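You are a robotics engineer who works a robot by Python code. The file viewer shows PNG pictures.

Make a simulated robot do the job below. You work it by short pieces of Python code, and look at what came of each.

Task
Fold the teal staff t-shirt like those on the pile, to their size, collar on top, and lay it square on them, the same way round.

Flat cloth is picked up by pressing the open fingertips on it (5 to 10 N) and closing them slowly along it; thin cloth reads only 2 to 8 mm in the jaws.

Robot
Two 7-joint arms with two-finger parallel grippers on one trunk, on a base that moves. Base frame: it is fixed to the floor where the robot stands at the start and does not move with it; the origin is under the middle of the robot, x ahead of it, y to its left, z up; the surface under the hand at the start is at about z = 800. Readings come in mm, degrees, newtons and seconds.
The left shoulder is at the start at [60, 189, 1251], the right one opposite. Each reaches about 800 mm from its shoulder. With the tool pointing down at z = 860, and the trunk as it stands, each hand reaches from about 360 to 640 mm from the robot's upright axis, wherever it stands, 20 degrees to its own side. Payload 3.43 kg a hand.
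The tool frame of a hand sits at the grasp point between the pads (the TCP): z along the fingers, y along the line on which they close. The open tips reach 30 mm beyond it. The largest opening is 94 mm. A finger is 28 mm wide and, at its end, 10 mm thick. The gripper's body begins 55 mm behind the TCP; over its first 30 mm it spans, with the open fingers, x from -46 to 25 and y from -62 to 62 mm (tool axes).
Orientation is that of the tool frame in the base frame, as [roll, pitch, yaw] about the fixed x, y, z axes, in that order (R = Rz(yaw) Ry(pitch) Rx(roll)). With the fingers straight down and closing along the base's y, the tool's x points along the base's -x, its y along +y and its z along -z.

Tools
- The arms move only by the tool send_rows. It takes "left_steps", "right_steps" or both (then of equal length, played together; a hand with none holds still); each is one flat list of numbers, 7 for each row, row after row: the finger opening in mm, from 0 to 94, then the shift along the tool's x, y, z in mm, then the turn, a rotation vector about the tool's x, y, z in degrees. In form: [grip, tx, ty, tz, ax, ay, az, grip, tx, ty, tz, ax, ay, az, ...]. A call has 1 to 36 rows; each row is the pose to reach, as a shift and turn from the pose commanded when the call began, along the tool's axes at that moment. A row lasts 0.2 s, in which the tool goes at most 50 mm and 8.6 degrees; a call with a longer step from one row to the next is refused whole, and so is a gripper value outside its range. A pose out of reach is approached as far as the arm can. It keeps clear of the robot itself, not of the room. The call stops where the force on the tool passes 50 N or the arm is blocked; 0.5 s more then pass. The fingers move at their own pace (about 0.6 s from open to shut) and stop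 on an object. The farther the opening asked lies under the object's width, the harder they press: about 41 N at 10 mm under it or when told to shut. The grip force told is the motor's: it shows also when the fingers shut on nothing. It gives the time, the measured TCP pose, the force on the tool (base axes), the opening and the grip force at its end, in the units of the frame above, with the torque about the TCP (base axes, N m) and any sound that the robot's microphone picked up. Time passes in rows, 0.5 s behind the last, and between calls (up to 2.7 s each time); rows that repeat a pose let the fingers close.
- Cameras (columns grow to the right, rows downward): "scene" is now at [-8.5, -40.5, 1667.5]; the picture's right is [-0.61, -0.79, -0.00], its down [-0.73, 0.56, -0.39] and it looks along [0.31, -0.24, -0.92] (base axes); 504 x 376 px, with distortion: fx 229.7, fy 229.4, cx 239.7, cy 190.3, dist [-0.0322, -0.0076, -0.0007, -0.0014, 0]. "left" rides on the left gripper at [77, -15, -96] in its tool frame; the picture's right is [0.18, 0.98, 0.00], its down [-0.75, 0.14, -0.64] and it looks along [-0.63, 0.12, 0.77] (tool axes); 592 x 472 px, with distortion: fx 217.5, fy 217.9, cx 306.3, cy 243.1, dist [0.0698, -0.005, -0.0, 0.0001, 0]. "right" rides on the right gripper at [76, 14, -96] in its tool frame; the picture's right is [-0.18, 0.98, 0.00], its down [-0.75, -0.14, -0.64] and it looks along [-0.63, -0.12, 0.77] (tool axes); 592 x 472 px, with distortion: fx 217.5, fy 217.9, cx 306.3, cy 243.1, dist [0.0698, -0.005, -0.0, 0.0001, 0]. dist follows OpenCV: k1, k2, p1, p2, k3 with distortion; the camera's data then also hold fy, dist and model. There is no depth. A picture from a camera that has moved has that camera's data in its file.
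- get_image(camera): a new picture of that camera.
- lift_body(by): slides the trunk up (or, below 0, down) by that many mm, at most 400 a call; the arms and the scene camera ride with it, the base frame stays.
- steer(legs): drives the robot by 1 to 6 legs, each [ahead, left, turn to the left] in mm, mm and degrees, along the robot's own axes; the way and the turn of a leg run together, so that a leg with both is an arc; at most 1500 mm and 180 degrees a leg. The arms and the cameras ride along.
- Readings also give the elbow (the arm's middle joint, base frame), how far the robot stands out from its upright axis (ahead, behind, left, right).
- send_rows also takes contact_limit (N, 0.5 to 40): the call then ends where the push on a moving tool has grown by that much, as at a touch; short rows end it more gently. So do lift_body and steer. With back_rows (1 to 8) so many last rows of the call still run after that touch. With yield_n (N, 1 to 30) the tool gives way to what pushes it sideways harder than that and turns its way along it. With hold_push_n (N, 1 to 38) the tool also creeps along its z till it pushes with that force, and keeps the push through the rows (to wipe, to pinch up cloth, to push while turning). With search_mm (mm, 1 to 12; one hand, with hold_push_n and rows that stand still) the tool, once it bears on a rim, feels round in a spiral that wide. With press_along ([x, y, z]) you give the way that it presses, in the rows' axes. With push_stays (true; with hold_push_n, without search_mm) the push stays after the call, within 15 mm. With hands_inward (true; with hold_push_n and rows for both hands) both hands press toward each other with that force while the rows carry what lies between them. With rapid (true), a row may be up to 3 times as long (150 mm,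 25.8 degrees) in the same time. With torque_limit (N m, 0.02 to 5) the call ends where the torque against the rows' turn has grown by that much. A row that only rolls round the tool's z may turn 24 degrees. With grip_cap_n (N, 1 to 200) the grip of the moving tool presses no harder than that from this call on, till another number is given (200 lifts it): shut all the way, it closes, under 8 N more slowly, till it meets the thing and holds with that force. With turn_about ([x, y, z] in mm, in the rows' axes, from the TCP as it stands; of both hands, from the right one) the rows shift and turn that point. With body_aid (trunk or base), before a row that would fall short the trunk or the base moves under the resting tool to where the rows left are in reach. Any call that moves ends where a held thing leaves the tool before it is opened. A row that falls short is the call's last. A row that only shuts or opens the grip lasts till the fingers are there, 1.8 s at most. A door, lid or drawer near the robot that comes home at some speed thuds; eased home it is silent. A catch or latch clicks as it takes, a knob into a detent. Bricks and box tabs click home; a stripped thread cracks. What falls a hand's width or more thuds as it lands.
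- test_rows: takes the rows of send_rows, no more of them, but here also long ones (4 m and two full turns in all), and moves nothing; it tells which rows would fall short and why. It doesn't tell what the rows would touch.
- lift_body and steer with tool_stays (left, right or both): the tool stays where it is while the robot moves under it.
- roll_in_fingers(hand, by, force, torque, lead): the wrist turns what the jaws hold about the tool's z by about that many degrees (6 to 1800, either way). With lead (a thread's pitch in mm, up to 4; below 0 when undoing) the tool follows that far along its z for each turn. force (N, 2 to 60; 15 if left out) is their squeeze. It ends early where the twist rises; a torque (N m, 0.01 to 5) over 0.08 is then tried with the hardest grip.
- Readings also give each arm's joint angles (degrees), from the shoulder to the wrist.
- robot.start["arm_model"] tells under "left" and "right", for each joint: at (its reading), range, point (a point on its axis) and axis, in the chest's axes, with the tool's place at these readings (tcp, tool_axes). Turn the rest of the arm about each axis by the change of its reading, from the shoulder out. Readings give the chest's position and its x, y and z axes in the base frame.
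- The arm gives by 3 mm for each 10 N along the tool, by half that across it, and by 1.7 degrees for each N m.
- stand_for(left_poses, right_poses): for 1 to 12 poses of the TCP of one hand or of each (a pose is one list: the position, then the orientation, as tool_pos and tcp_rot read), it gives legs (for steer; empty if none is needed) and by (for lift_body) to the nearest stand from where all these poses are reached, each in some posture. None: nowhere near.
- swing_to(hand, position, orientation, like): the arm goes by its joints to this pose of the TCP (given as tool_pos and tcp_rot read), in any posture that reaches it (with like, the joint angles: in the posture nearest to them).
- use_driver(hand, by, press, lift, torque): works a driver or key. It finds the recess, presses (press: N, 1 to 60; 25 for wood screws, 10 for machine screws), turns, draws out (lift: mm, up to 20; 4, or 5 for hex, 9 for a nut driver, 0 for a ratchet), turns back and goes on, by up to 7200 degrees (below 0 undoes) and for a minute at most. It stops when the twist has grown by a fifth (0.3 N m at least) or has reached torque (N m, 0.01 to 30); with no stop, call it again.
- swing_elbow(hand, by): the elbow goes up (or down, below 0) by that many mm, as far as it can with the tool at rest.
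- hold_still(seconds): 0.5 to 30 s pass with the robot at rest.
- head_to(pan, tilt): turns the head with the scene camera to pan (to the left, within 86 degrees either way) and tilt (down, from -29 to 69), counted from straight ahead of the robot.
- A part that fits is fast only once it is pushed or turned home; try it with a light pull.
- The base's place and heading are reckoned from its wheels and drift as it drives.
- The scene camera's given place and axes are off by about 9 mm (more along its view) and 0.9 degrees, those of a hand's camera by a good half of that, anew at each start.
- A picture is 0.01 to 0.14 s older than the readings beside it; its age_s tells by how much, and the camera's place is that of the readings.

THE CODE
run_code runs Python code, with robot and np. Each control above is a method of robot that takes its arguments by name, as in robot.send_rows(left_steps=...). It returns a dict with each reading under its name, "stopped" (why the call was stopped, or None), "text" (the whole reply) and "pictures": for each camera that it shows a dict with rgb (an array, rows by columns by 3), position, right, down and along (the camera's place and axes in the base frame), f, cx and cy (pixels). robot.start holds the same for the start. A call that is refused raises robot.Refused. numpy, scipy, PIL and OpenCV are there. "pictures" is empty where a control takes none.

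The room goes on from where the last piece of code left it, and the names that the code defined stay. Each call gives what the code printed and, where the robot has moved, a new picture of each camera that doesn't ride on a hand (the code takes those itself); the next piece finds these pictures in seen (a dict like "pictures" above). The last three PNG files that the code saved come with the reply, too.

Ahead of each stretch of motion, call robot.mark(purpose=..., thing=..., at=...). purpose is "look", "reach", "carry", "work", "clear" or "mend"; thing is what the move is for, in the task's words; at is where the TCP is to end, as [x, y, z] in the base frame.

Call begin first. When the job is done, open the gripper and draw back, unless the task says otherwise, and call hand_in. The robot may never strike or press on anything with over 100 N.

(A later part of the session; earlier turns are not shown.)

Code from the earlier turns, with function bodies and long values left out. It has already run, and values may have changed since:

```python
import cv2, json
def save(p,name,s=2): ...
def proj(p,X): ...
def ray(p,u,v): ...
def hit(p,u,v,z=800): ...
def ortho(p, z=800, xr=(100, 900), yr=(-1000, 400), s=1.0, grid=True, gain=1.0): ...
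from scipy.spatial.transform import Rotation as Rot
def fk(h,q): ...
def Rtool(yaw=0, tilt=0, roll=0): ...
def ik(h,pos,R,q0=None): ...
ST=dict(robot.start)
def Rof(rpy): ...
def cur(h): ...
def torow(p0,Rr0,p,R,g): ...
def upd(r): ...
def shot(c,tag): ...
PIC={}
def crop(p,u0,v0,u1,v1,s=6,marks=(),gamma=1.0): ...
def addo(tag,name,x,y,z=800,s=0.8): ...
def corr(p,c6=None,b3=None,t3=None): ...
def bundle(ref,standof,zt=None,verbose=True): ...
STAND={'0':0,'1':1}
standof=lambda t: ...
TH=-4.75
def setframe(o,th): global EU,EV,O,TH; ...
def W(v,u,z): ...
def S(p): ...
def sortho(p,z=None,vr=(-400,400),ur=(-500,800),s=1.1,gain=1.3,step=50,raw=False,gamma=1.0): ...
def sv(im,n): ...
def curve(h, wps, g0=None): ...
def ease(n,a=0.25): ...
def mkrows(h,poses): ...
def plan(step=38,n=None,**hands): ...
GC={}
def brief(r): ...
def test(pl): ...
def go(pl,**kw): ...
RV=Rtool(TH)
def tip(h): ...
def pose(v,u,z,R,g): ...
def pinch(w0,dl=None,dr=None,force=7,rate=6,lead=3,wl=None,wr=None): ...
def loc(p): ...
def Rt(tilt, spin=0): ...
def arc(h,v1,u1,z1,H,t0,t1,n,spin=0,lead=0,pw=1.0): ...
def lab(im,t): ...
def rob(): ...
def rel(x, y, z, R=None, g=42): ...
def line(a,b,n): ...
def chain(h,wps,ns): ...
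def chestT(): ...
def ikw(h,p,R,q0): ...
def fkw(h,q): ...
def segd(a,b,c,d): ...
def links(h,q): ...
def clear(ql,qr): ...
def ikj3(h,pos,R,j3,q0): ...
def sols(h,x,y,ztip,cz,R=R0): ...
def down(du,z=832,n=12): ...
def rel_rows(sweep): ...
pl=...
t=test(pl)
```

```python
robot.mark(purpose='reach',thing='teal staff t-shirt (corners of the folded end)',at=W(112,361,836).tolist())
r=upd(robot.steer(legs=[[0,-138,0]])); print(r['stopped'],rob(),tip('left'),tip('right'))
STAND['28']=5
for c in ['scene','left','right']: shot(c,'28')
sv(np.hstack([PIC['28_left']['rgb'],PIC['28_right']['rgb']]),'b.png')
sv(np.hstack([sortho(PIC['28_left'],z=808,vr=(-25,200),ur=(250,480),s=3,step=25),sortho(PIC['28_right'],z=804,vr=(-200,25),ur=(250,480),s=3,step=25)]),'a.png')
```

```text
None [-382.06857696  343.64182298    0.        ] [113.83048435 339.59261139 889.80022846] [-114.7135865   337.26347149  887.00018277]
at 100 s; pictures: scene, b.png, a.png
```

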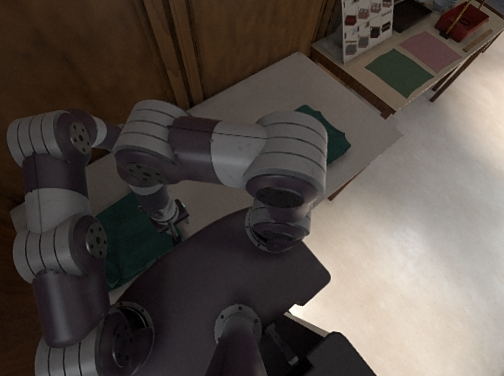

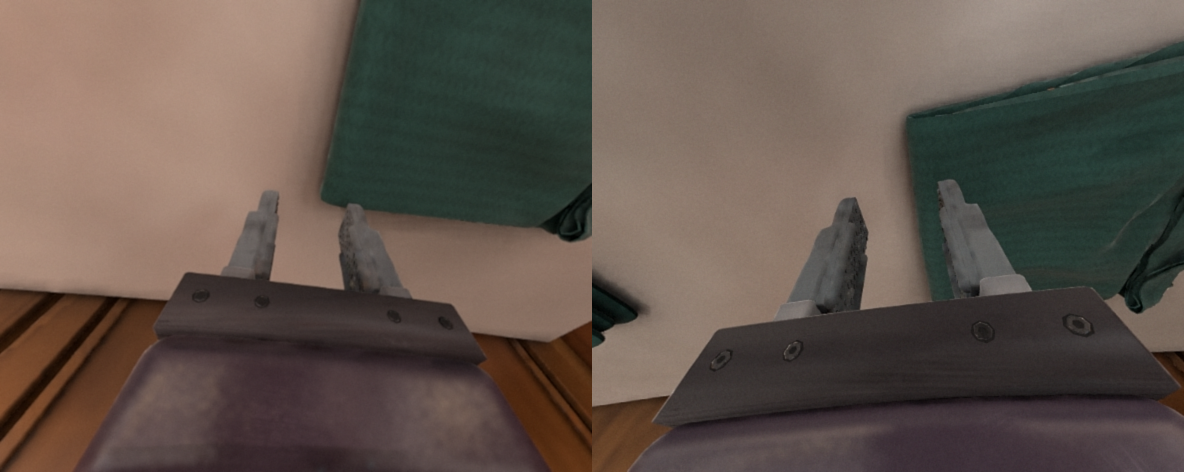

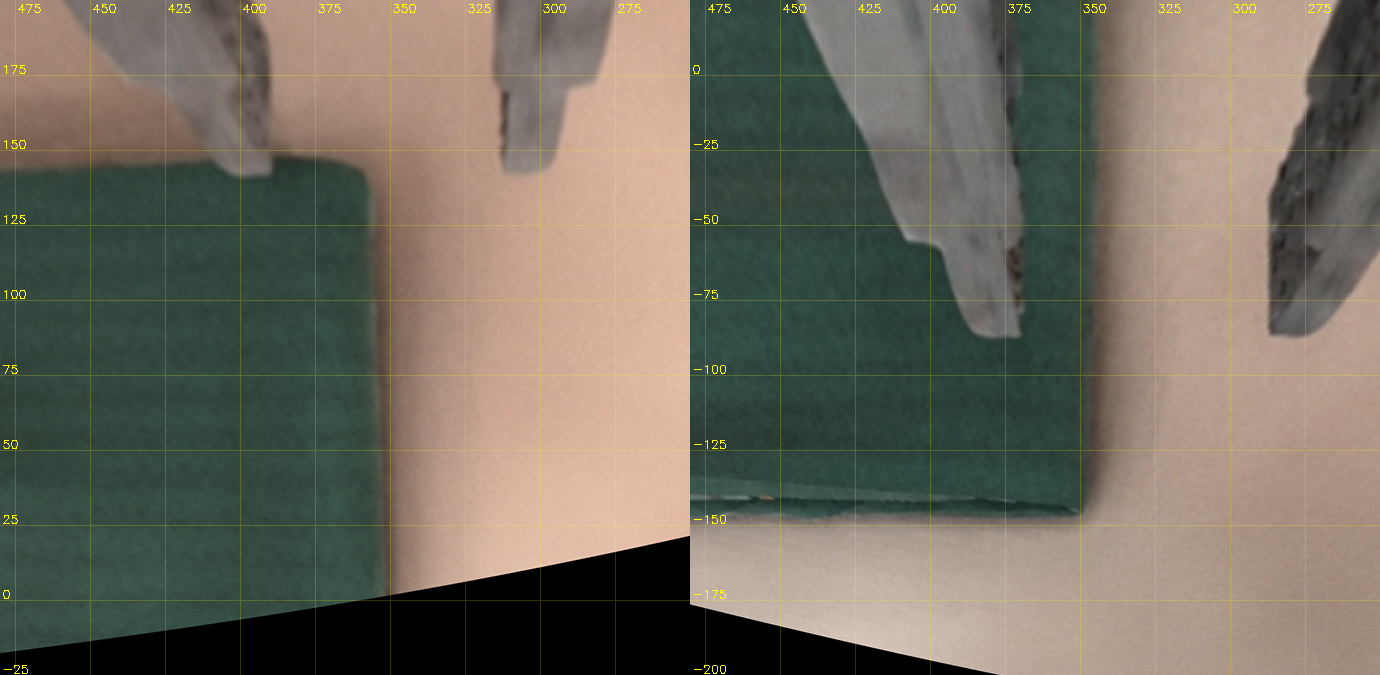

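```python
R10=Rtool(TH,0,10)
pl=plan(n=9,left=[pose(116,372,845,R10,48),pose(116,375,810,R10,48)],right=[pose(-114,364,842,R10,48),pose(-114,367,806,R10,48)])
t=test(pl); print(t)
if 'every row' in t:
    r=go(pl)
    if not r['stopped']:
        r=upd(robot.send_rows(left_steps=[48,0,0,0,0,0,0]*5,right_steps=[48,0,0,0,0,0,0]*5,hold_push_n=10)); brief(r)
    print(r['left_wrist_torque'],r['right_wrist_torque'])
    STAND['29']=5
    for c in ['left','right']: shot(c,'29')
    print(tip('left'),tip('right'),clear(ST['left_joint angles'],ST['right_joint angles']))
    sv(np.hstack([crop(PIC['29_left'],150,60,460,330,2,gamma=.7),crop(PIC['29_right'],150,60,460,330,2,gamma=.7)]),'b.png')
```

```text
every row is in reach
t 102.6 stopped None
left S [116.4 370.8 839.8] rot [170.0, 0.2, 175.5] F [-0.1, 0.2, 0.9] w 47.0 gf 0.0 q [-24.0, 81.6, -6.4, 76.3, -16.8, 33.6, 38.9]
right S [-114.3  362.6  835.8] rot [170.3, 0.0, 175.2] F [-0.4, -0.3, 0.7] w 47.3 gf 0.3 q [-40.1, 16.9, 94.3, 56.9, 53.2, 9.3, -12.5]
  > left joints allow a turn about the tool's z of: [210.0, -130.0]
  > right joints allow a turn about the tool's z of: [220.0, -160.0]
  > stops so far: 3
base [176.3, -259.4, -5.1] chest [176.8, -260.2, 1233.3]
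t 103.8 stopped None
left S [116.1 370.9 835.9] rot [170.1, 0.3, 175.4] F [-0.1, -0.5, 10.4] w 46.9 gf 0.0 q [-23.8, 82.4, -6.4, 75.5, -16.8, 33.4, 38.7]
right S [-114.1  363.7  831.5] rot [170.5, 0.0, 175.3] F [-0.3, -1.5, 8.8] w 47.2 gf 0.1 q [-40.3, 19.0, 93.1, 56.3, 52.8, 9.1, -12.0]
  > left joints allow a turn about the tool's z of: [210.0, -130.0]
  > right joints allow a turn about the tool's z of: [220.0, -160.0]
  > stops so far: 3
base [176.3, -259.4, -5.1] chest [175.1, -260.7, 1233.5]
[-0.1, 0.03, -0.03] [-0.12, 0.1, 0.0]
[116.22747097 376.04496292 806.34712532] [-114.11356932  368.65137052  801.91143195] 160.9071053096902
at 104 s; pictures: scene, b.png
```

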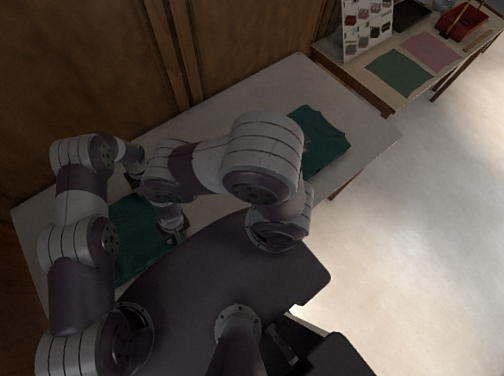

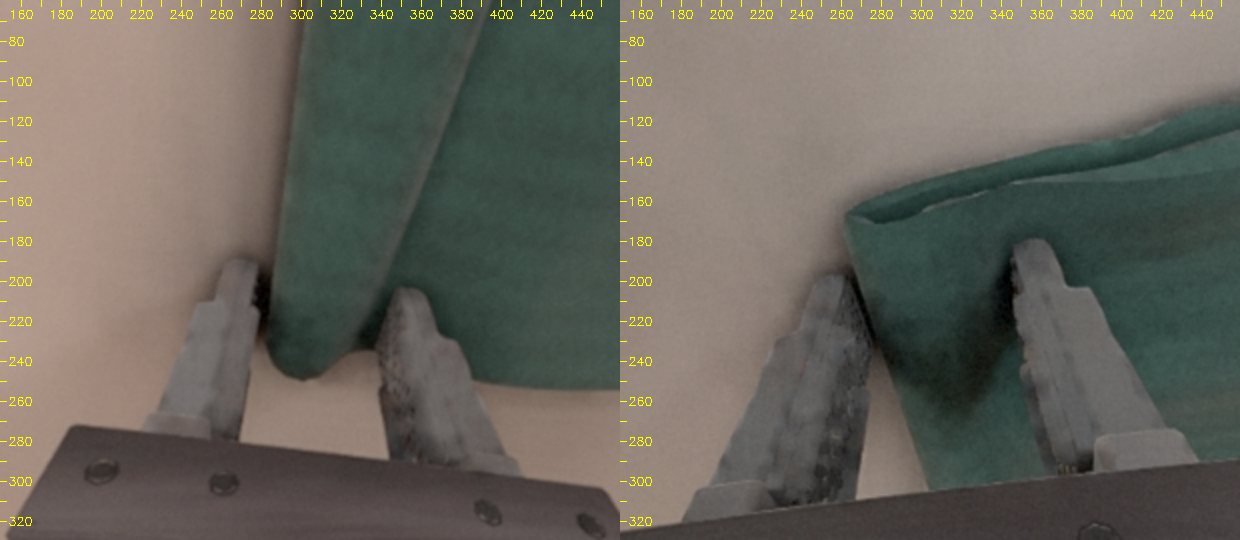

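```python
pl={}
for h in('left','right'):
    v,u,z=tip(h); rows=[]
    for g in [48,44,40,36,32,28,24,20,16,12,0,0,0]:
        f=min(1,(48-g)/34)
        rows.append(pose(v,u+13*f,z-0.5*f,Rtool(TH,0,10+10*f),g))
    pl[h]=rows
t=test(pl); print(t)
if 'every row' in t:
    robot.mark(purpose='work',thing='teal staff t-shirt (pinch the folded end)',at=pl['left'][-1][0].tolist())
    r=go(pl,hold_push_n=10)
    STAND['30']=5
    for c in ['left','right']: shot(c,'30')
    print(tip('left'),tip('right'),clear(ST['left_joint angles'],ST['right_joint angles']))
    sv(np.hstack([crop(PIC['30_left'],150,30,460,330,2,gamma=.7),crop(PIC['30_right'],150,30,460,330,2,gamma=.7)]),'b.png')
```

```text
every row is in reach
t 106.9 stopped None
left S [116.3 379.1 835.9] rot [159.6, -0.1, 175.0] F [0.2, 0.5, 12.3] w 8.5 gf 32.5 q [-26.8, 86.4, -7.3, 69.1, -26.2, 44.6, 47.6]
right S [-113.2  372.   832.2] rot [159.0, 0.0, 175.3] F [-1.4, 0.9, 11.8] w 7.9 gf 34.5 q [-34.7, 18.6, 96.2, 56.3, 100.9, 17.5, -65.1]
  > left joints allow a turn about the tool's z of: [220.0, -120.0]
  > right joints allow a turn about the tool's z of: [160.0, -100.0]
  > stops so far: 3
base [176.3, -259.3, -5.1] chest [174.7, -260.3, 1233.4]
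[116.30066886 389.59034299 807.78158314] [-113.20315293  382.75530888  804.19258721] 162.47485482283193
at 107 s; pictures: scene, b.png
```

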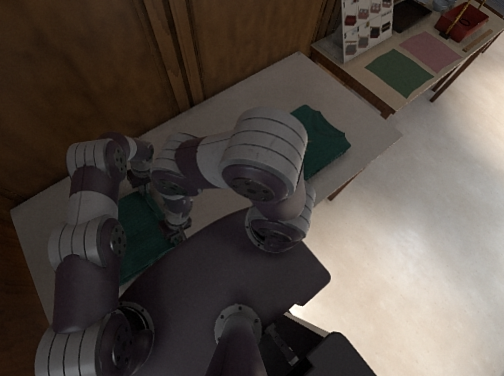

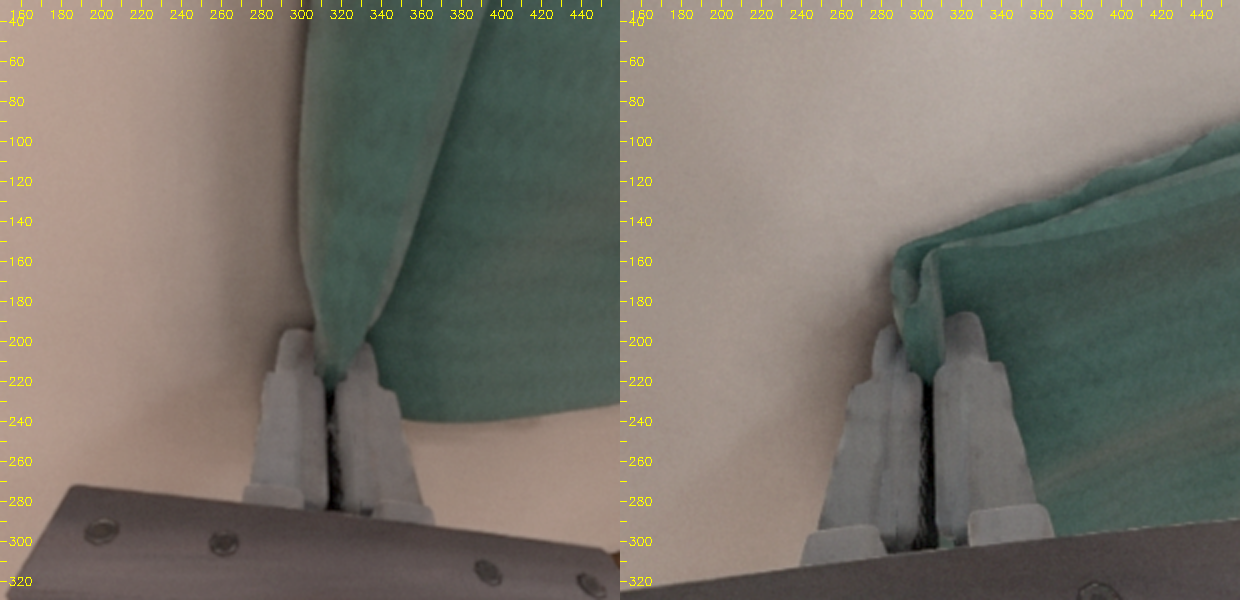

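```python
b=rob(); print(b)
def RR(roll,tilt=0): return Rtool(TH,tilt,roll)
zl=tip('left')[2]; zr=tip('right')[2]
def pair(y,dz,rl,rr,tl=0):
    return pose(116,b[1]+y+3.5,zl+dz,RR(rl,tl),0),pose(-113.5,b[1]+y-3.5,zr+dz,RR(rr),0)
for y0,rl,tl in((-170,-28,0),(-170,-28,10),(-140,-25,0)):
    w=[pair(40,50,10,8),pair(0,130,-10,0,tl/2),pair(y0,222,rl,0,tl),pair((y0+135)/2,50,rl,0,tl/2),pair(135,-122,rl,0)]
    ns=[3,4,8,9,9]
    print(y0,rl,tl,test(dict(left=chain('left',[x[0] for x in w],ns),right=chain('right',[x[1] for x in w],ns))))
```

```text
[-382.0851386   343.84113608    0.        ]
-170 -28 0 right hand would fall short: row 15, 32, 33 (row 15: joint 4, 5 at its end (1 is at the shoulder); short by 25.0 mm and 1.0 degrees; no clear posture reaches the last pose from here; it does with the base -100.0 mm ahead and 0.0 to the left; it does with the tool turned by [1.0, 15.0, 0.0] degrees about the base axes; with body_aid the robot looks for a place from which the rows are in reach)
-170 -28 10 right hand would fall short: row 15, 32, 33 (row 15: joint 4, 5 at its end (1 is at the shoulder); short by 25.0 mm and 1.0 degrees; no clear posture reaches the last pose from here; it does with the base -100.0 mm ahead and 0.0 to the left; it does with the tool turned by [1.0, 15.0, 0.0] degrees about the base axes; with body_aid the robot looks for a place from which the rows are in reach)
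-140 -25 0 right hand would fall short: row 14, 15, 32, 33 (row 14: joint 4, 5 at its end (1 is at the shoulder); short by 11.0 mm and 1.0 degrees; no clear posture reaches the last pose from here; it does with the base -100.0 mm ahead and 0.0 to the left; it does with the tool turned by [1.0, 15.0, 0.0] degrees about the base axes; with body_aid the robot looks for a place from which the rows are in reach)
at 107 s; pictures: scene
```

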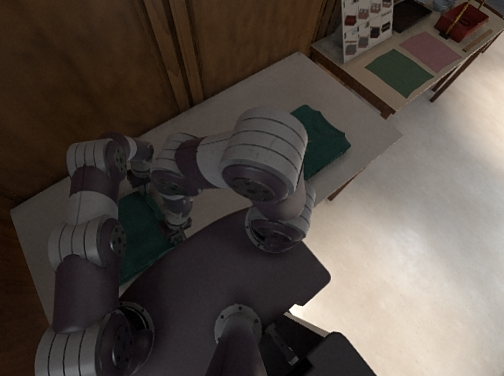

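```python
def pair(y,dz,rl,rr,tl=0,tr=0):
    return pose(116,b[1]+y+3.5,zl+dz,RR(rl,tl),0),pose(-113.5,b[1]+y-3.5,zr+dz,RR(rr,tr),0)
import re
def short(t): return ' | '.join(l.split('; short by')[0]+' '+(re.search(r'short by [\d.]+ mm',l).group(0) if 'short by' in l else '') for l in t.split('\n'))
for T in(180,140,100):
  for (y0,y1,rl,tl,rr,tr) in((-130,130,-22,8,0,0),(-130,130,-22,8,0,-8),(-130,130,-22,8,12,0),(-100,160,-22,8,12,0)):
    top=400-T
    w=[pair(40,50,10,max(rr,8)),pair(20,140,-5,rr,tl/2,tr),pair(-30,top,rl*.7,rr,tl,tr),pair(y0,top-60,rl,rr,tl,tr),pair((y0+y1)/2,top-200,rl,rr,tl/2,tr),pair(y1,top-344,rl,rr,0,tr)]
    ns=[3,4,6,5,9,9]
    print(T,(y0,y1,rl,tl,rr,tr),short(test(dict(left=chain('left',[x[0] for x in w],ns),right=chain('right',[x[1] for x in w],ns)))))
```

```text
180 (-130, 130, -22, 8, 0, 0) right hand would fall short: row 7 (row 7: the arm can't take that pose from this posture short by 19.0 mm
180 (-130, 130, -22, 8, 0, -8) right hand would fall short: row 5 (row 5: the arm would meet the other arm short by 6.0 mm
180 (-130, 130, -22, 8, 12, 0) every row is in reach 
180 (-100, 160, -22, 8, 12, 0) every row is in reach 
140 (-130, 130, -22, 8, 0, 0) right hand would fall short: row 7 (row 7: the arm can't take that pose from this posture short by 19.0 mm
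140 (-130, 130, -22, 8, 0, -8) right hand would fall short: row 5 (row 5: the arm would meet the other arm short by 6.0 mm
140 (-130, 130, -22, 8, 12, 0) every row is in reach 
140 (-100, 160, -22, 8, 12, 0) every row is in reach 
100 (-130, 130, -22, 8, 0, 0) right hand would fall short: row 7 (row 7: the arm can't take that pose from this posture short by 19.0 mm
100 (-130, 130, -22, 8, 0, -8) right hand would fall short: row 5 (row 5: the arm would meet the other arm short by 6.0 mm
100 (-130, 130, -22, 8, 12, 0) every row is in reach 
100 (-100, 160, -22, 8, 12, 0) every row is in reach
at 107 s; pictures: scene
```

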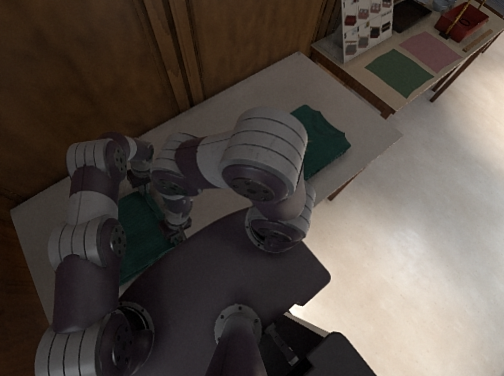

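```python
w=[pair(42,50,12,16),pair(20,140,-3,12,4,0),pair(-20,245,-15,12,8,0)]
pl=plan(n=16,left=[x[0] for x in w],right=[x[1] for x in w]); t=test(pl); print(t)
if 'every row' in t:
    robot.mark(purpose='carry',thing='teal staff t-shirt',at=W(20,-85,890).tolist())
    r=go(pl); print(tip('left'),tip('right'),clear(ST['left_joint angles'],ST['right_joint angles']))
    STAND['31']=5
    for c in ['scene','left','right']: shot(c,'31')
    sv(np.hstack([PIC['31_left']['rgb'],PIC['31_right']['rgb']]),'b.png')
    print(ST['trunk travel left (down, up)'])
```

```text
every row is in reach
t 110.6 stopped None
left S [ 112.7  337.1 1077.9] rot [-164.7, 7.9, 175.4] F [-1.4, -0.4, -0.7] w 7.7 gf 29.7 q [-18.8, 36.6, 5.7, 96.9, 24.1, 30.3, -1.7]
right S [-114.7  315.8 1075.8] rot [168.5, -0.2, 175.1] F [0.2, 0.0, -0.7] w 7.4 gf 32.9 q [-30.4, 16.8, 1.9, 144.4, 42.4, 14.8, -10.6]
  > left joints allow a turn about the tool's z of: [170.0, -170.0]
  > right joints allow a turn about the tool's z of: [180.0, -180.0]
  > stops so far: 3
base [176.3, -259.4, -5.1] chest [176.3, -260.3, 1234.9]
[ 116.67122846  329.1822517  1049.23790248] [-114.83045681  321.76413819 1046.40243796] 200.71501064280267
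[-807.0, 183.0]
at 111 s; pictures: scene, b.png
```

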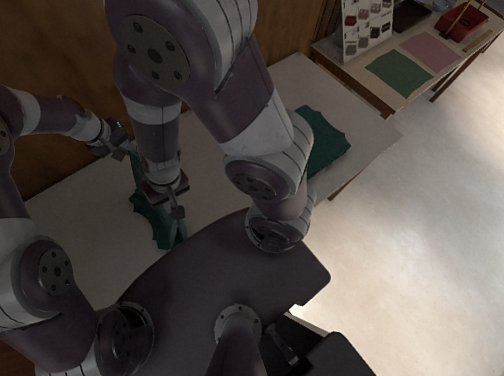

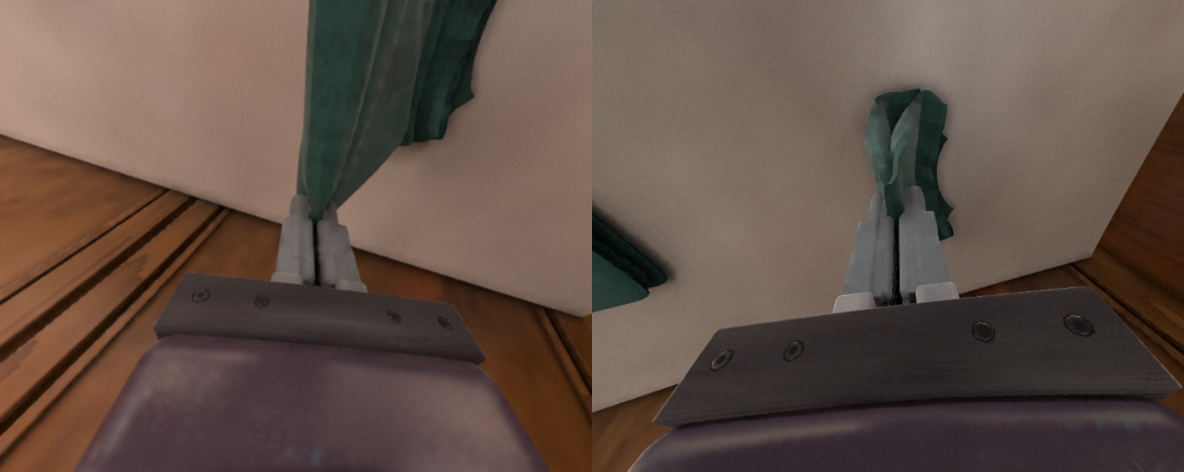

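```python
r=upd(robot.lift_body(by=165)); brief(r); print(tip('left'),tip('right'))
STAND['32']=5
for c in ['scene','left','right']: shot(c,'32')
sv(np.hstack([PIC['32_left']['rgb'],PIC['32_right']['rgb']]),'b.png')
sv(np.hstack([crop(PIC['32_scene'],90,110,250,290,4,gamma=.5),crop(PIC['32_right'],220,60,380,240,4,gamma=.6)]),'c.png')
```

```text
t 113.7 stopped None
left S [ 113.   337.2 1241.4] rot [-164.8, 7.8, 175.4] F [-1.3, -0.4, -0.6] w 7.7 gf 29.2 q [-18.8, 36.7, 5.6, 97.0, 23.9, 30.4, -1.4]
right S [-114.3  315.9 1240.8] rot [168.6, -0.2, 175.1] F [0.2, -0.7, -0.7] w 7.4 gf 32.5 q [-30.4, 17.1, 1.2, 144.8, 42.3, 14.8, -10.4]
  > stops so far: 3
base [176.3, -259.4, -5.1] chest [176.8, -260.4, 1399.8]
[ 116.91362349  329.35714059 1212.71735976] [-114.34062551  321.8538813  1211.39204393]
at 114 s; pictures: scene, b.png, c.png
```

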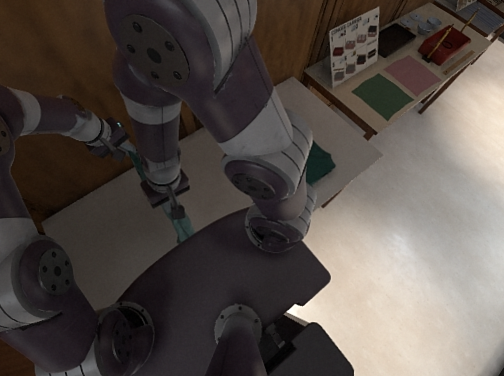

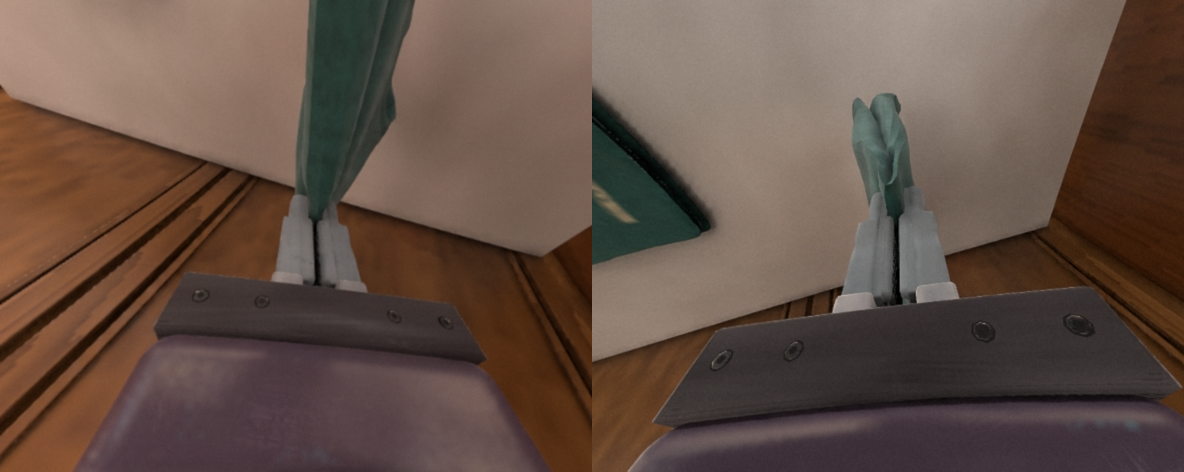

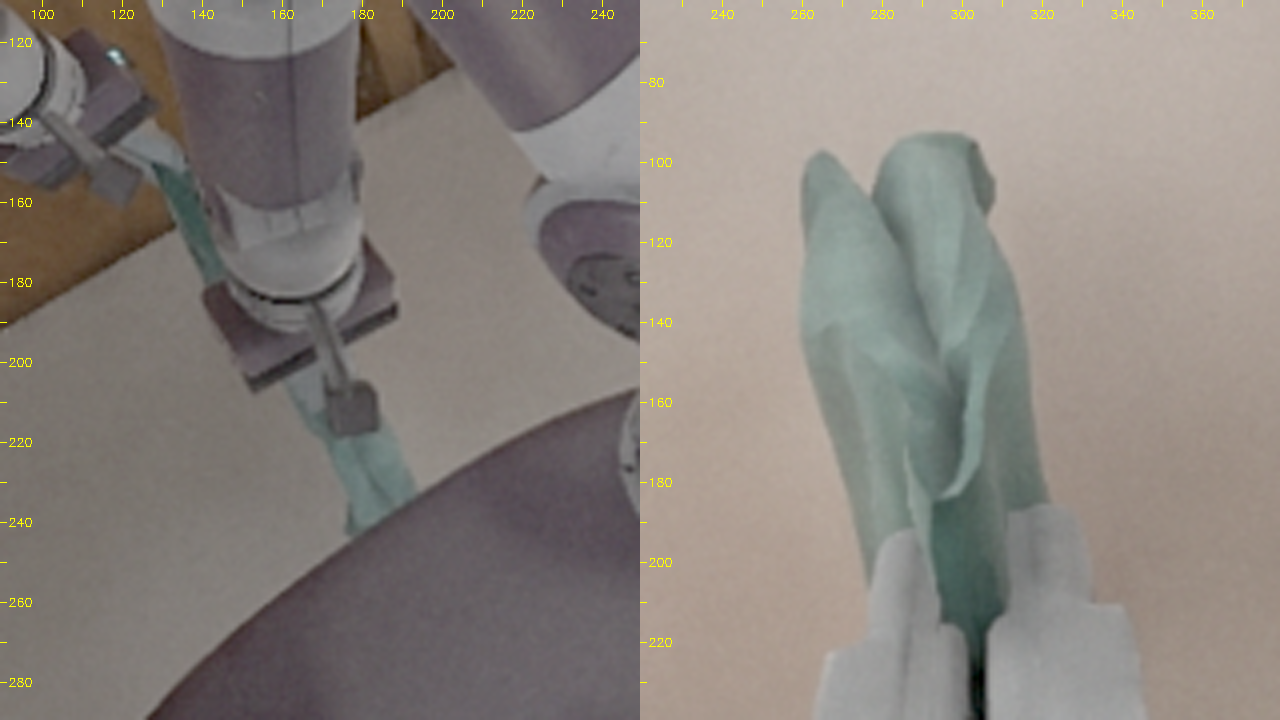

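```python
def lortho(p,z,xr=(-100,400),yr=(-350,350),s=1.0):
    bb=p['base']; Rz=Rot.from_euler('z',bb[2],degrees=True).as_matrix()
    xs=np.arange(xr[1],xr[0],-1/s); ys=np.arange(yr[1],yr[0],-1/s); Xg,Yg=np.meshgrid(xs,ys,indexing='ij')
    Pw=np.stack([Xg,Yg,np.full_like(Xg,z)],-1)@Rz.T+[bb[0],bb[1],0]
    a,b_=proj(corr(p),Pw); im=cv2.remap(p['rgb'],a.astype(np.float32),b_.astype(np.float32),cv2.INTER_CUBIC).copy()
    for y in range(-300,301,100): cv2.line(im,(int((yr[1]-y)*s),0),(int((yr[1]-y)*s),im.shape[0]),(255,0,0),1)
    for x in range(0,301,100): cv2.line(im,(0,int((xr[1]-x)*s)),(im.shape[1],int((xr[1]-x)*s)),(255,0,0),1)
    return im
sv(np.vstack([np.hstack([lortho(PIC[t],z,xr=(0,350)) for t in('0_left','2_left')]) for z in(60,250)]),'a.png')
sv(np.hstack([crop(PIC['10_scene'],290,100,400,220,6,gamma=.7),crop(PIC['1_right'],60,60,170,180,6,gamma=1)]),'b.png')
q=corr(PIC['10_scene'])
print('table corner',S(hit(q,365,127,797)))
for uv in[(311,188),(317,169),(314,171)]: print(uv,S(hit(q,*uv,0)))
```

```text
table corner [-337.84785481 -663.59332145  797.        ]
(311, 188) [-297.37097723 -670.90530359    0.        ]
(317, 169) [-201.34777564 -828.28395053    0.        ]
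(314, 171) [-200.35877021 -795.27137765    0.        ]
at 114 s; pictures: a.png, b.png
```

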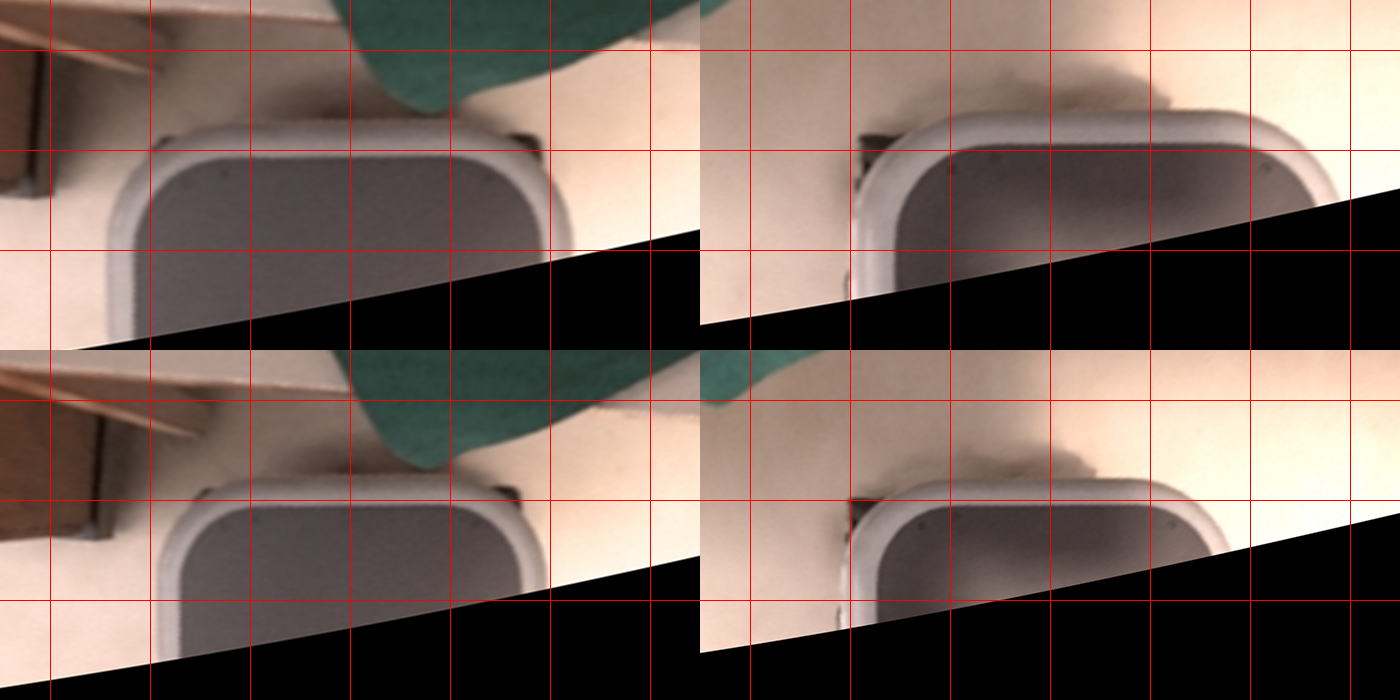

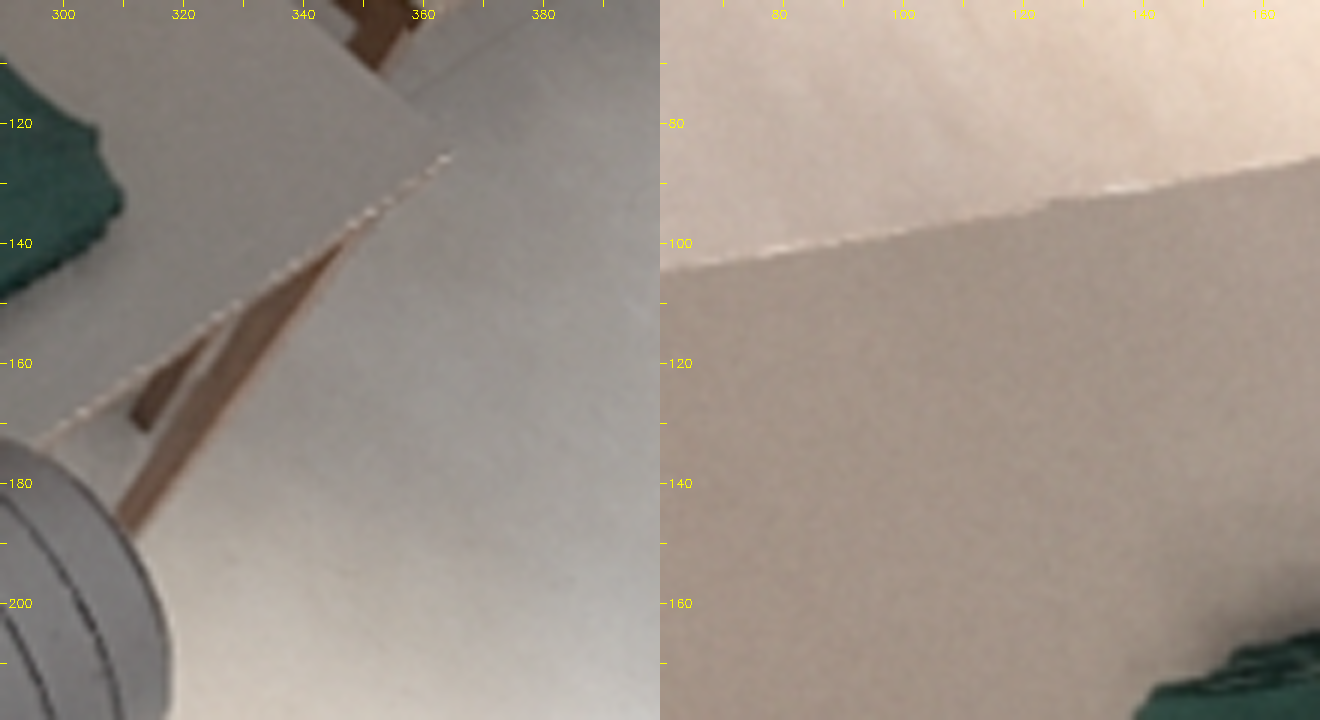

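```python
def drive(dv,du,turn=0,**kw):
    d=dv*EV+du*EU; h=np.radians(ST['robot x, y, heading'][2]+turn/2)
    leg=[float(d[0]*np.cos(h)+d[1]*np.sin(h)),float(-d[0]*np.sin(h)+d[1]*np.cos(h)),turn]
    r=upd(robot.steer(legs=[leg],**kw)); brief(r); print(rob(),tip('left'),tip('right')); return r
drive(-95,-670,0.3)
STAND['33']=6
for c in ['scene','left','right']: shot(c,'33')
sv(np.hstack([PIC['33_left']['rgb'],PIC['33_right']['rgb']]),'b.png')
sv(np.hstack([sortho(PIC['33_'+c],z=840,vr=(-330,150),ur=(-520,0),s=1.0,gain=g) for c,g in(('scene',2.2),('left',1.4),('right',1.4))]),'a.png')
```

```text
t 118.4 stopped None
left S [  21.  -328.1 1242.2] rot [-164.7, 7.8, 175.9] F [-1.1, -0.4, -0.9] w 7.7 gf 29.1 q [-18.8, 36.7, 5.5, 96.9, 23.7, 30.6, -1.3]
right S [-205.9 -351.7 1241.1] rot [168.6, -0.2, 175.6] F [0.3, -0.5, -0.5] w 7.4 gf 32.9 q [-30.3, 17.2, 1.2, 144.8, 42.2, 14.9, -10.4]
  > stops so far: 3
base [25.2, -921.6, -4.4] chest [29.6, -920.2, 1399.8]
[-477.82231019 -328.69651638    0.        ] [  25.05706727 -335.95562235 1213.53100462] [-206.02591486 -345.72791905 1211.69204393]
at 120 s; pictures: scene, b.png, a.png
```

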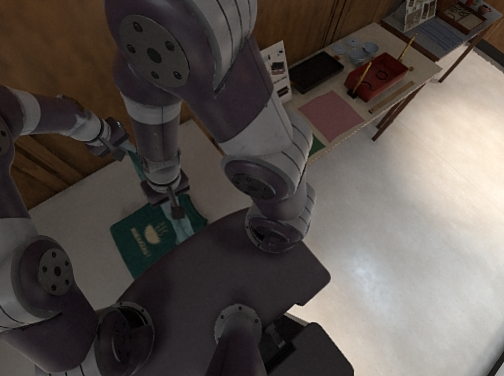

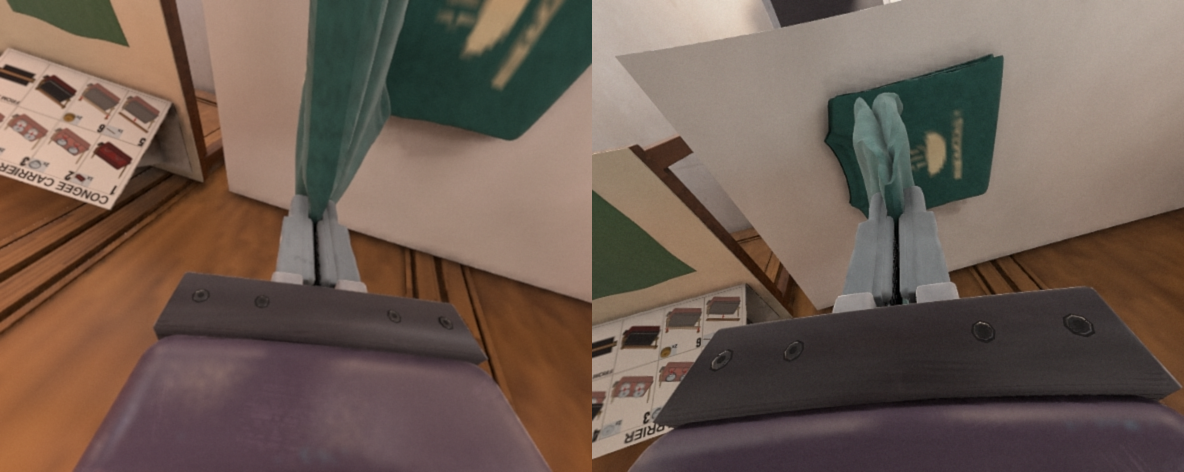

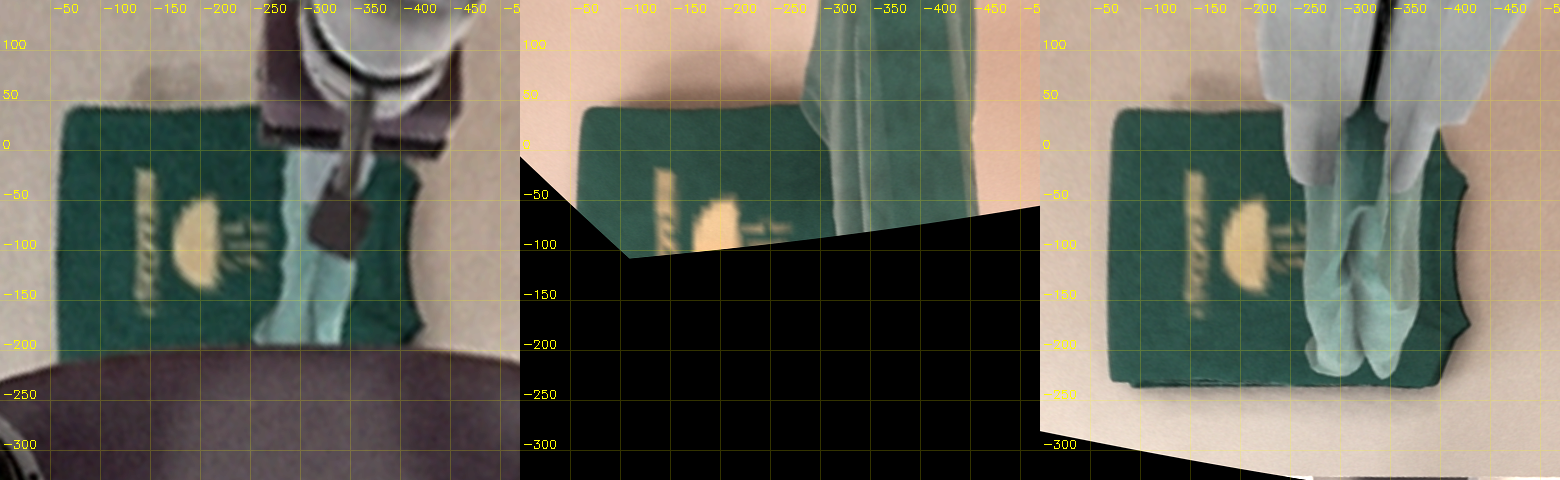

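```python
STAND['34']=6; shot('right','34'); shot('scene','34')
sv(np.hstack([crop(PIC['33_right'],220,60,380,240,4,gamma=.6),crop(PIC['34_right'],220,60,380,240,4,gamma=.6)]),'c.png')
def pr(u,z,rl,tl,rr=12,vl=23,vr=-207): return pose(vl,u+9,z+2,RR(rl,tl),0),pose(vr,u,z,RR(rr),0)
w1=[pr(-440,1211,-21,8),pr(-474,1195,-24,8),pr(-470,1160,-24,8)]
w2=[pr(-440,1122,-24,8),pr(-310,995,-24,4),pr(-178,866,-24,0)]
pl=plan(n=36,left=[x[0] for x in w1+w2],right=[x[1] for x in w1+w2]); print(test(pl))
print(np.array([S(p+30*R[:,2]) for p,R,g in pl['right']]).round(0)[:,1:].tolist())
```

```text
every row is in reach
[[-349.0, 1212.0], [-356.0, 1212.0], [-364.0, 1212.0], [-374.0, 1212.0], [-387.0, 1212.0], [-402.0, 1212.0], [-418.0, 1211.0], [-436.0, 1211.0], [-458.0, 1207.0], [-474.0, 1196.0], [-473.0, 1178.0], [-469.0, 1157.0], [-458.0, 1141.0], [-443.0, 1126.0], [-430.0, 1111.0], [-416.0, 1096.0], [-402.0, 1082.0], [-388.0, 1068.0], [-373.0, 1054.0], [-358.0, 1041.0], [-344.0, 1027.0], [-329.0, 1013.0], [-314.0, 999.0], [-300.0, 985.0], [-286.0, 971.0], [-271.0, 957.0], [-257.0, 943.0], [-243.0, 929.0], [-229.0, 916.0], [-217.0, 904.0], [-207.0, 894.0], [-198.0, 885.0], [-190.0, 878.0], [-185.0, 872.0], [-181.0, 868.0], [-178.0, 866.0]]
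at 120 s; pictures: scene, c.png
```

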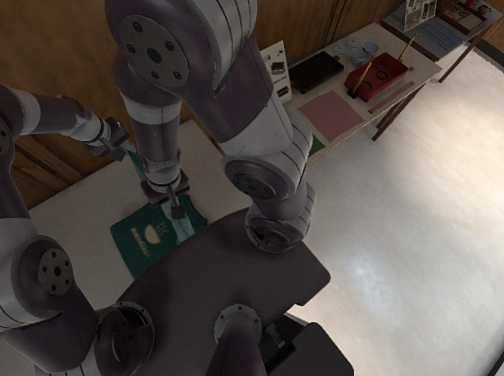

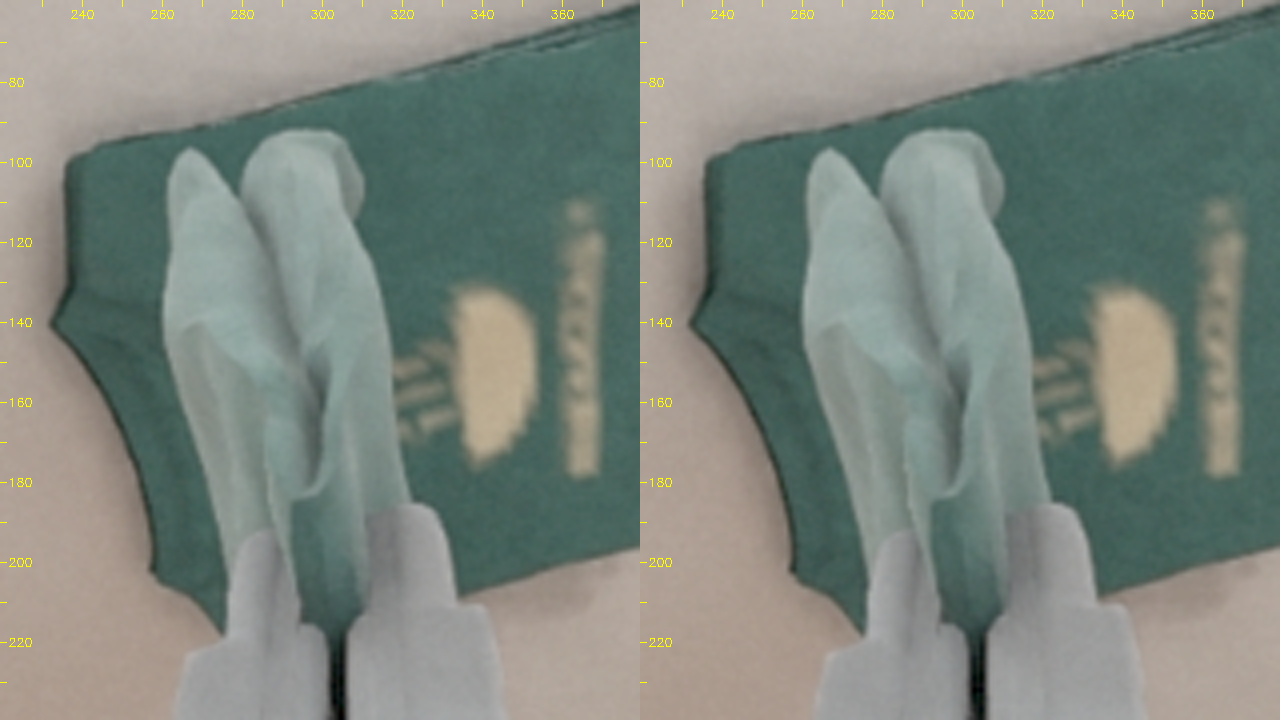

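```python
robot.mark(purpose='carry',thing='teal staff t-shirt (lay it on the pile)',at=W(23,-80,890).tolist())
r=go(pl); print(tip('left'),tip('right'),clear(ST['left_joint angles'],ST['right_joint angles']))
STAND['35']=6
for c in ['scene','left','right']: shot(c,'35')
sv(np.hstack([PIC['35_left']['rgb'],PIC['35_right']['rgb']]),'b.png')
sv(np.hstack([sortho(PIC['35_'+c],z=845,vr=(-330,150),ur=(-560,0),s=0.92,gain=g) for c,g in(('scene',2.2),('left',1.4),('right',1.4))]),'a.png')
```

```text
t 128.1 stopped None
left S [  22.9 -158.1  899. ] rot [-155.5, 0.0, 175.5] F [-2.5, -4.8, 6.5] w 8.5 gf 33.1 q [8.3, 92.6, 11.5, 52.5, 44.6, 35.7, -47.9]
right S [-207.6 -186.8  898.1] rot [168.2, 0.3, 175.3] F [0.3, -5.0, 9.0] w 8.0 gf 35.1 q [-54.3, 67.5, 48.8, 53.8, 89.2, 6.5, -34.1]
  > left joints allow a turn about the tool's z of: [130.0, -220.0]
  > right joints allow a turn about the tool's z of: [260.0, -120.0]
  > stops so far: 3
base [25.2, -921.6, -4.4] chest [28.4, -921.8, 1400.0]
[  22.92887752 -170.58963689  871.70116187] [-207.49317501 -180.70110187  868.73438088] 180.46730367083862
at 128 s; pictures: scene, b.png, a.png
```

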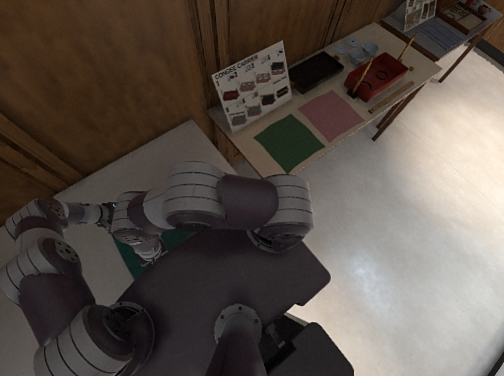

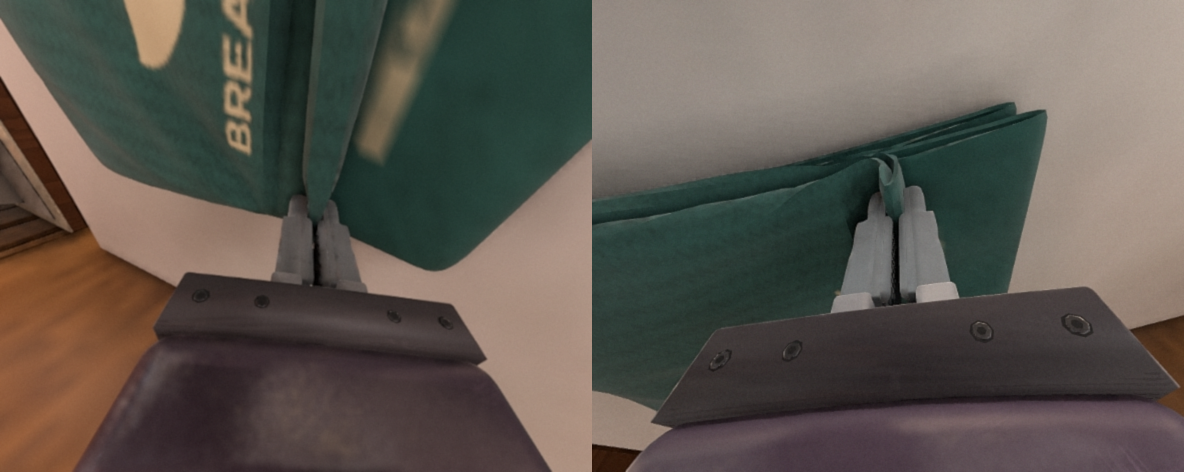

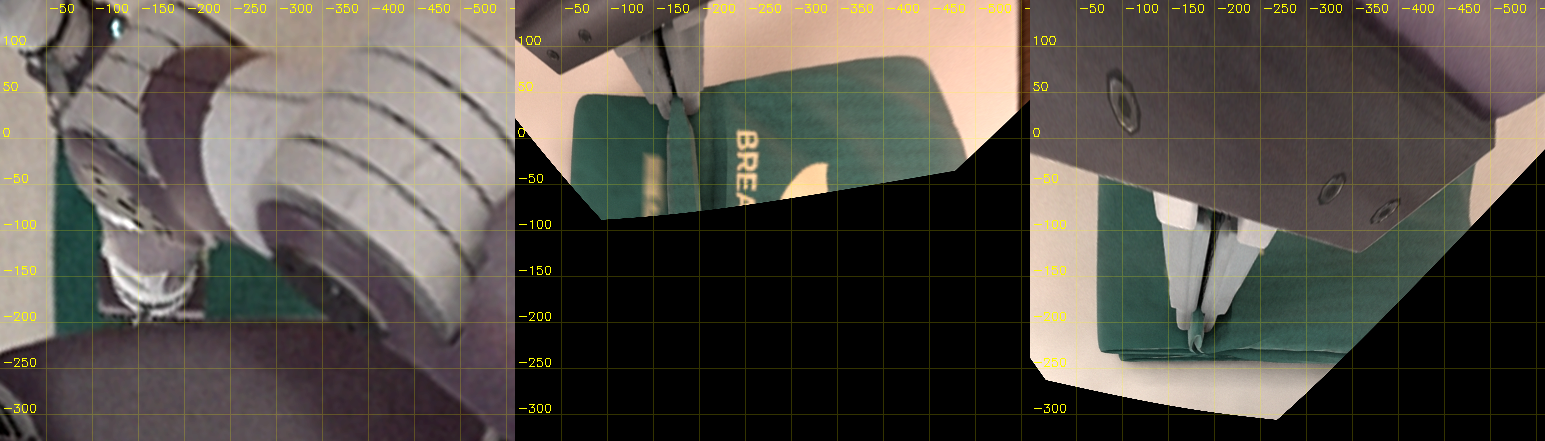

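```python
vl,ul,zl_=tip('left'); vr,ur,zr_=tip('right')
for rr in(0,6,12):
    pl=plan(n=14,left=[pose(vl,ul,zl_+11,RR(-24),0),pose(vl-1,ul+30,zl_+14,RR(-24),0),pose(vl-2,ul+88,zl_+12,RR(-24),0)],
             right=[pose(vr,ur,zr_+12,RR(12),0),pose(vr,ur+30,zr_+15,RR(12-(12-rr)*.3),0),pose(vr,ur+88,zr_+13,RR(rr),0)])
    t=test(pl); print(rr,t)
    if 'every row' in t: break
if 'every row' in t:
    r=go(pl); print(tip('left'),tip('right'),clear(ST['left_joint angles'],ST['right_joint angles']))
    STAND['36']=6
    for c in ['scene','left','right']: shot(c,'36')
    sv(np.hstack([PIC['36_left']['rgb'],PIC['36_right']['rgb']]),'b.png')
    sv(np.vstack([np.hstack([sortho(PIC['36_'+c],z=z,vr=(-300,120),ur=(-500,0),s=1.2,gain=g) for c,g in(('left',1.4),('right',1.4))]) for z in(845,868)]),'a.png')
```

```text
0 every row is in reach
t 132.4 stopped None
left S [ 20.9 -69.5 909. ] rot [-156.4, 0.1, 175.1] F [-1.4, -1.5, -0.6] w 7.7 gf 29.1 q [18.6, 93.2, 9.3, 50.2, 35.3, 40.9, -48.9]
right S [-207.   -93.4  909.8] rot [179.3, -0.4, 175.4] F [0.4, -0.5, -0.3] w 7.4 gf 33.0 q [-63.3, 101.5, -14.7, 66.8, 1.4, 25.8, 62.3]
  > left joints allow a turn about the tool's z of: [130.0, -220.0]
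  > right joints allow a turn about the tool's z of: [110.0, -230.0]
  > stops so far: 3
base [25.2, -921.5, -4.4] chest [30.1, -918.9, 1399.8]
[ 20.94405897 -81.51630217 881.50915998] [-207.19025557  -92.99431754  879.80296993] 145.0184633241496
at 132 s; pictures: scene, b.png, a.png
```

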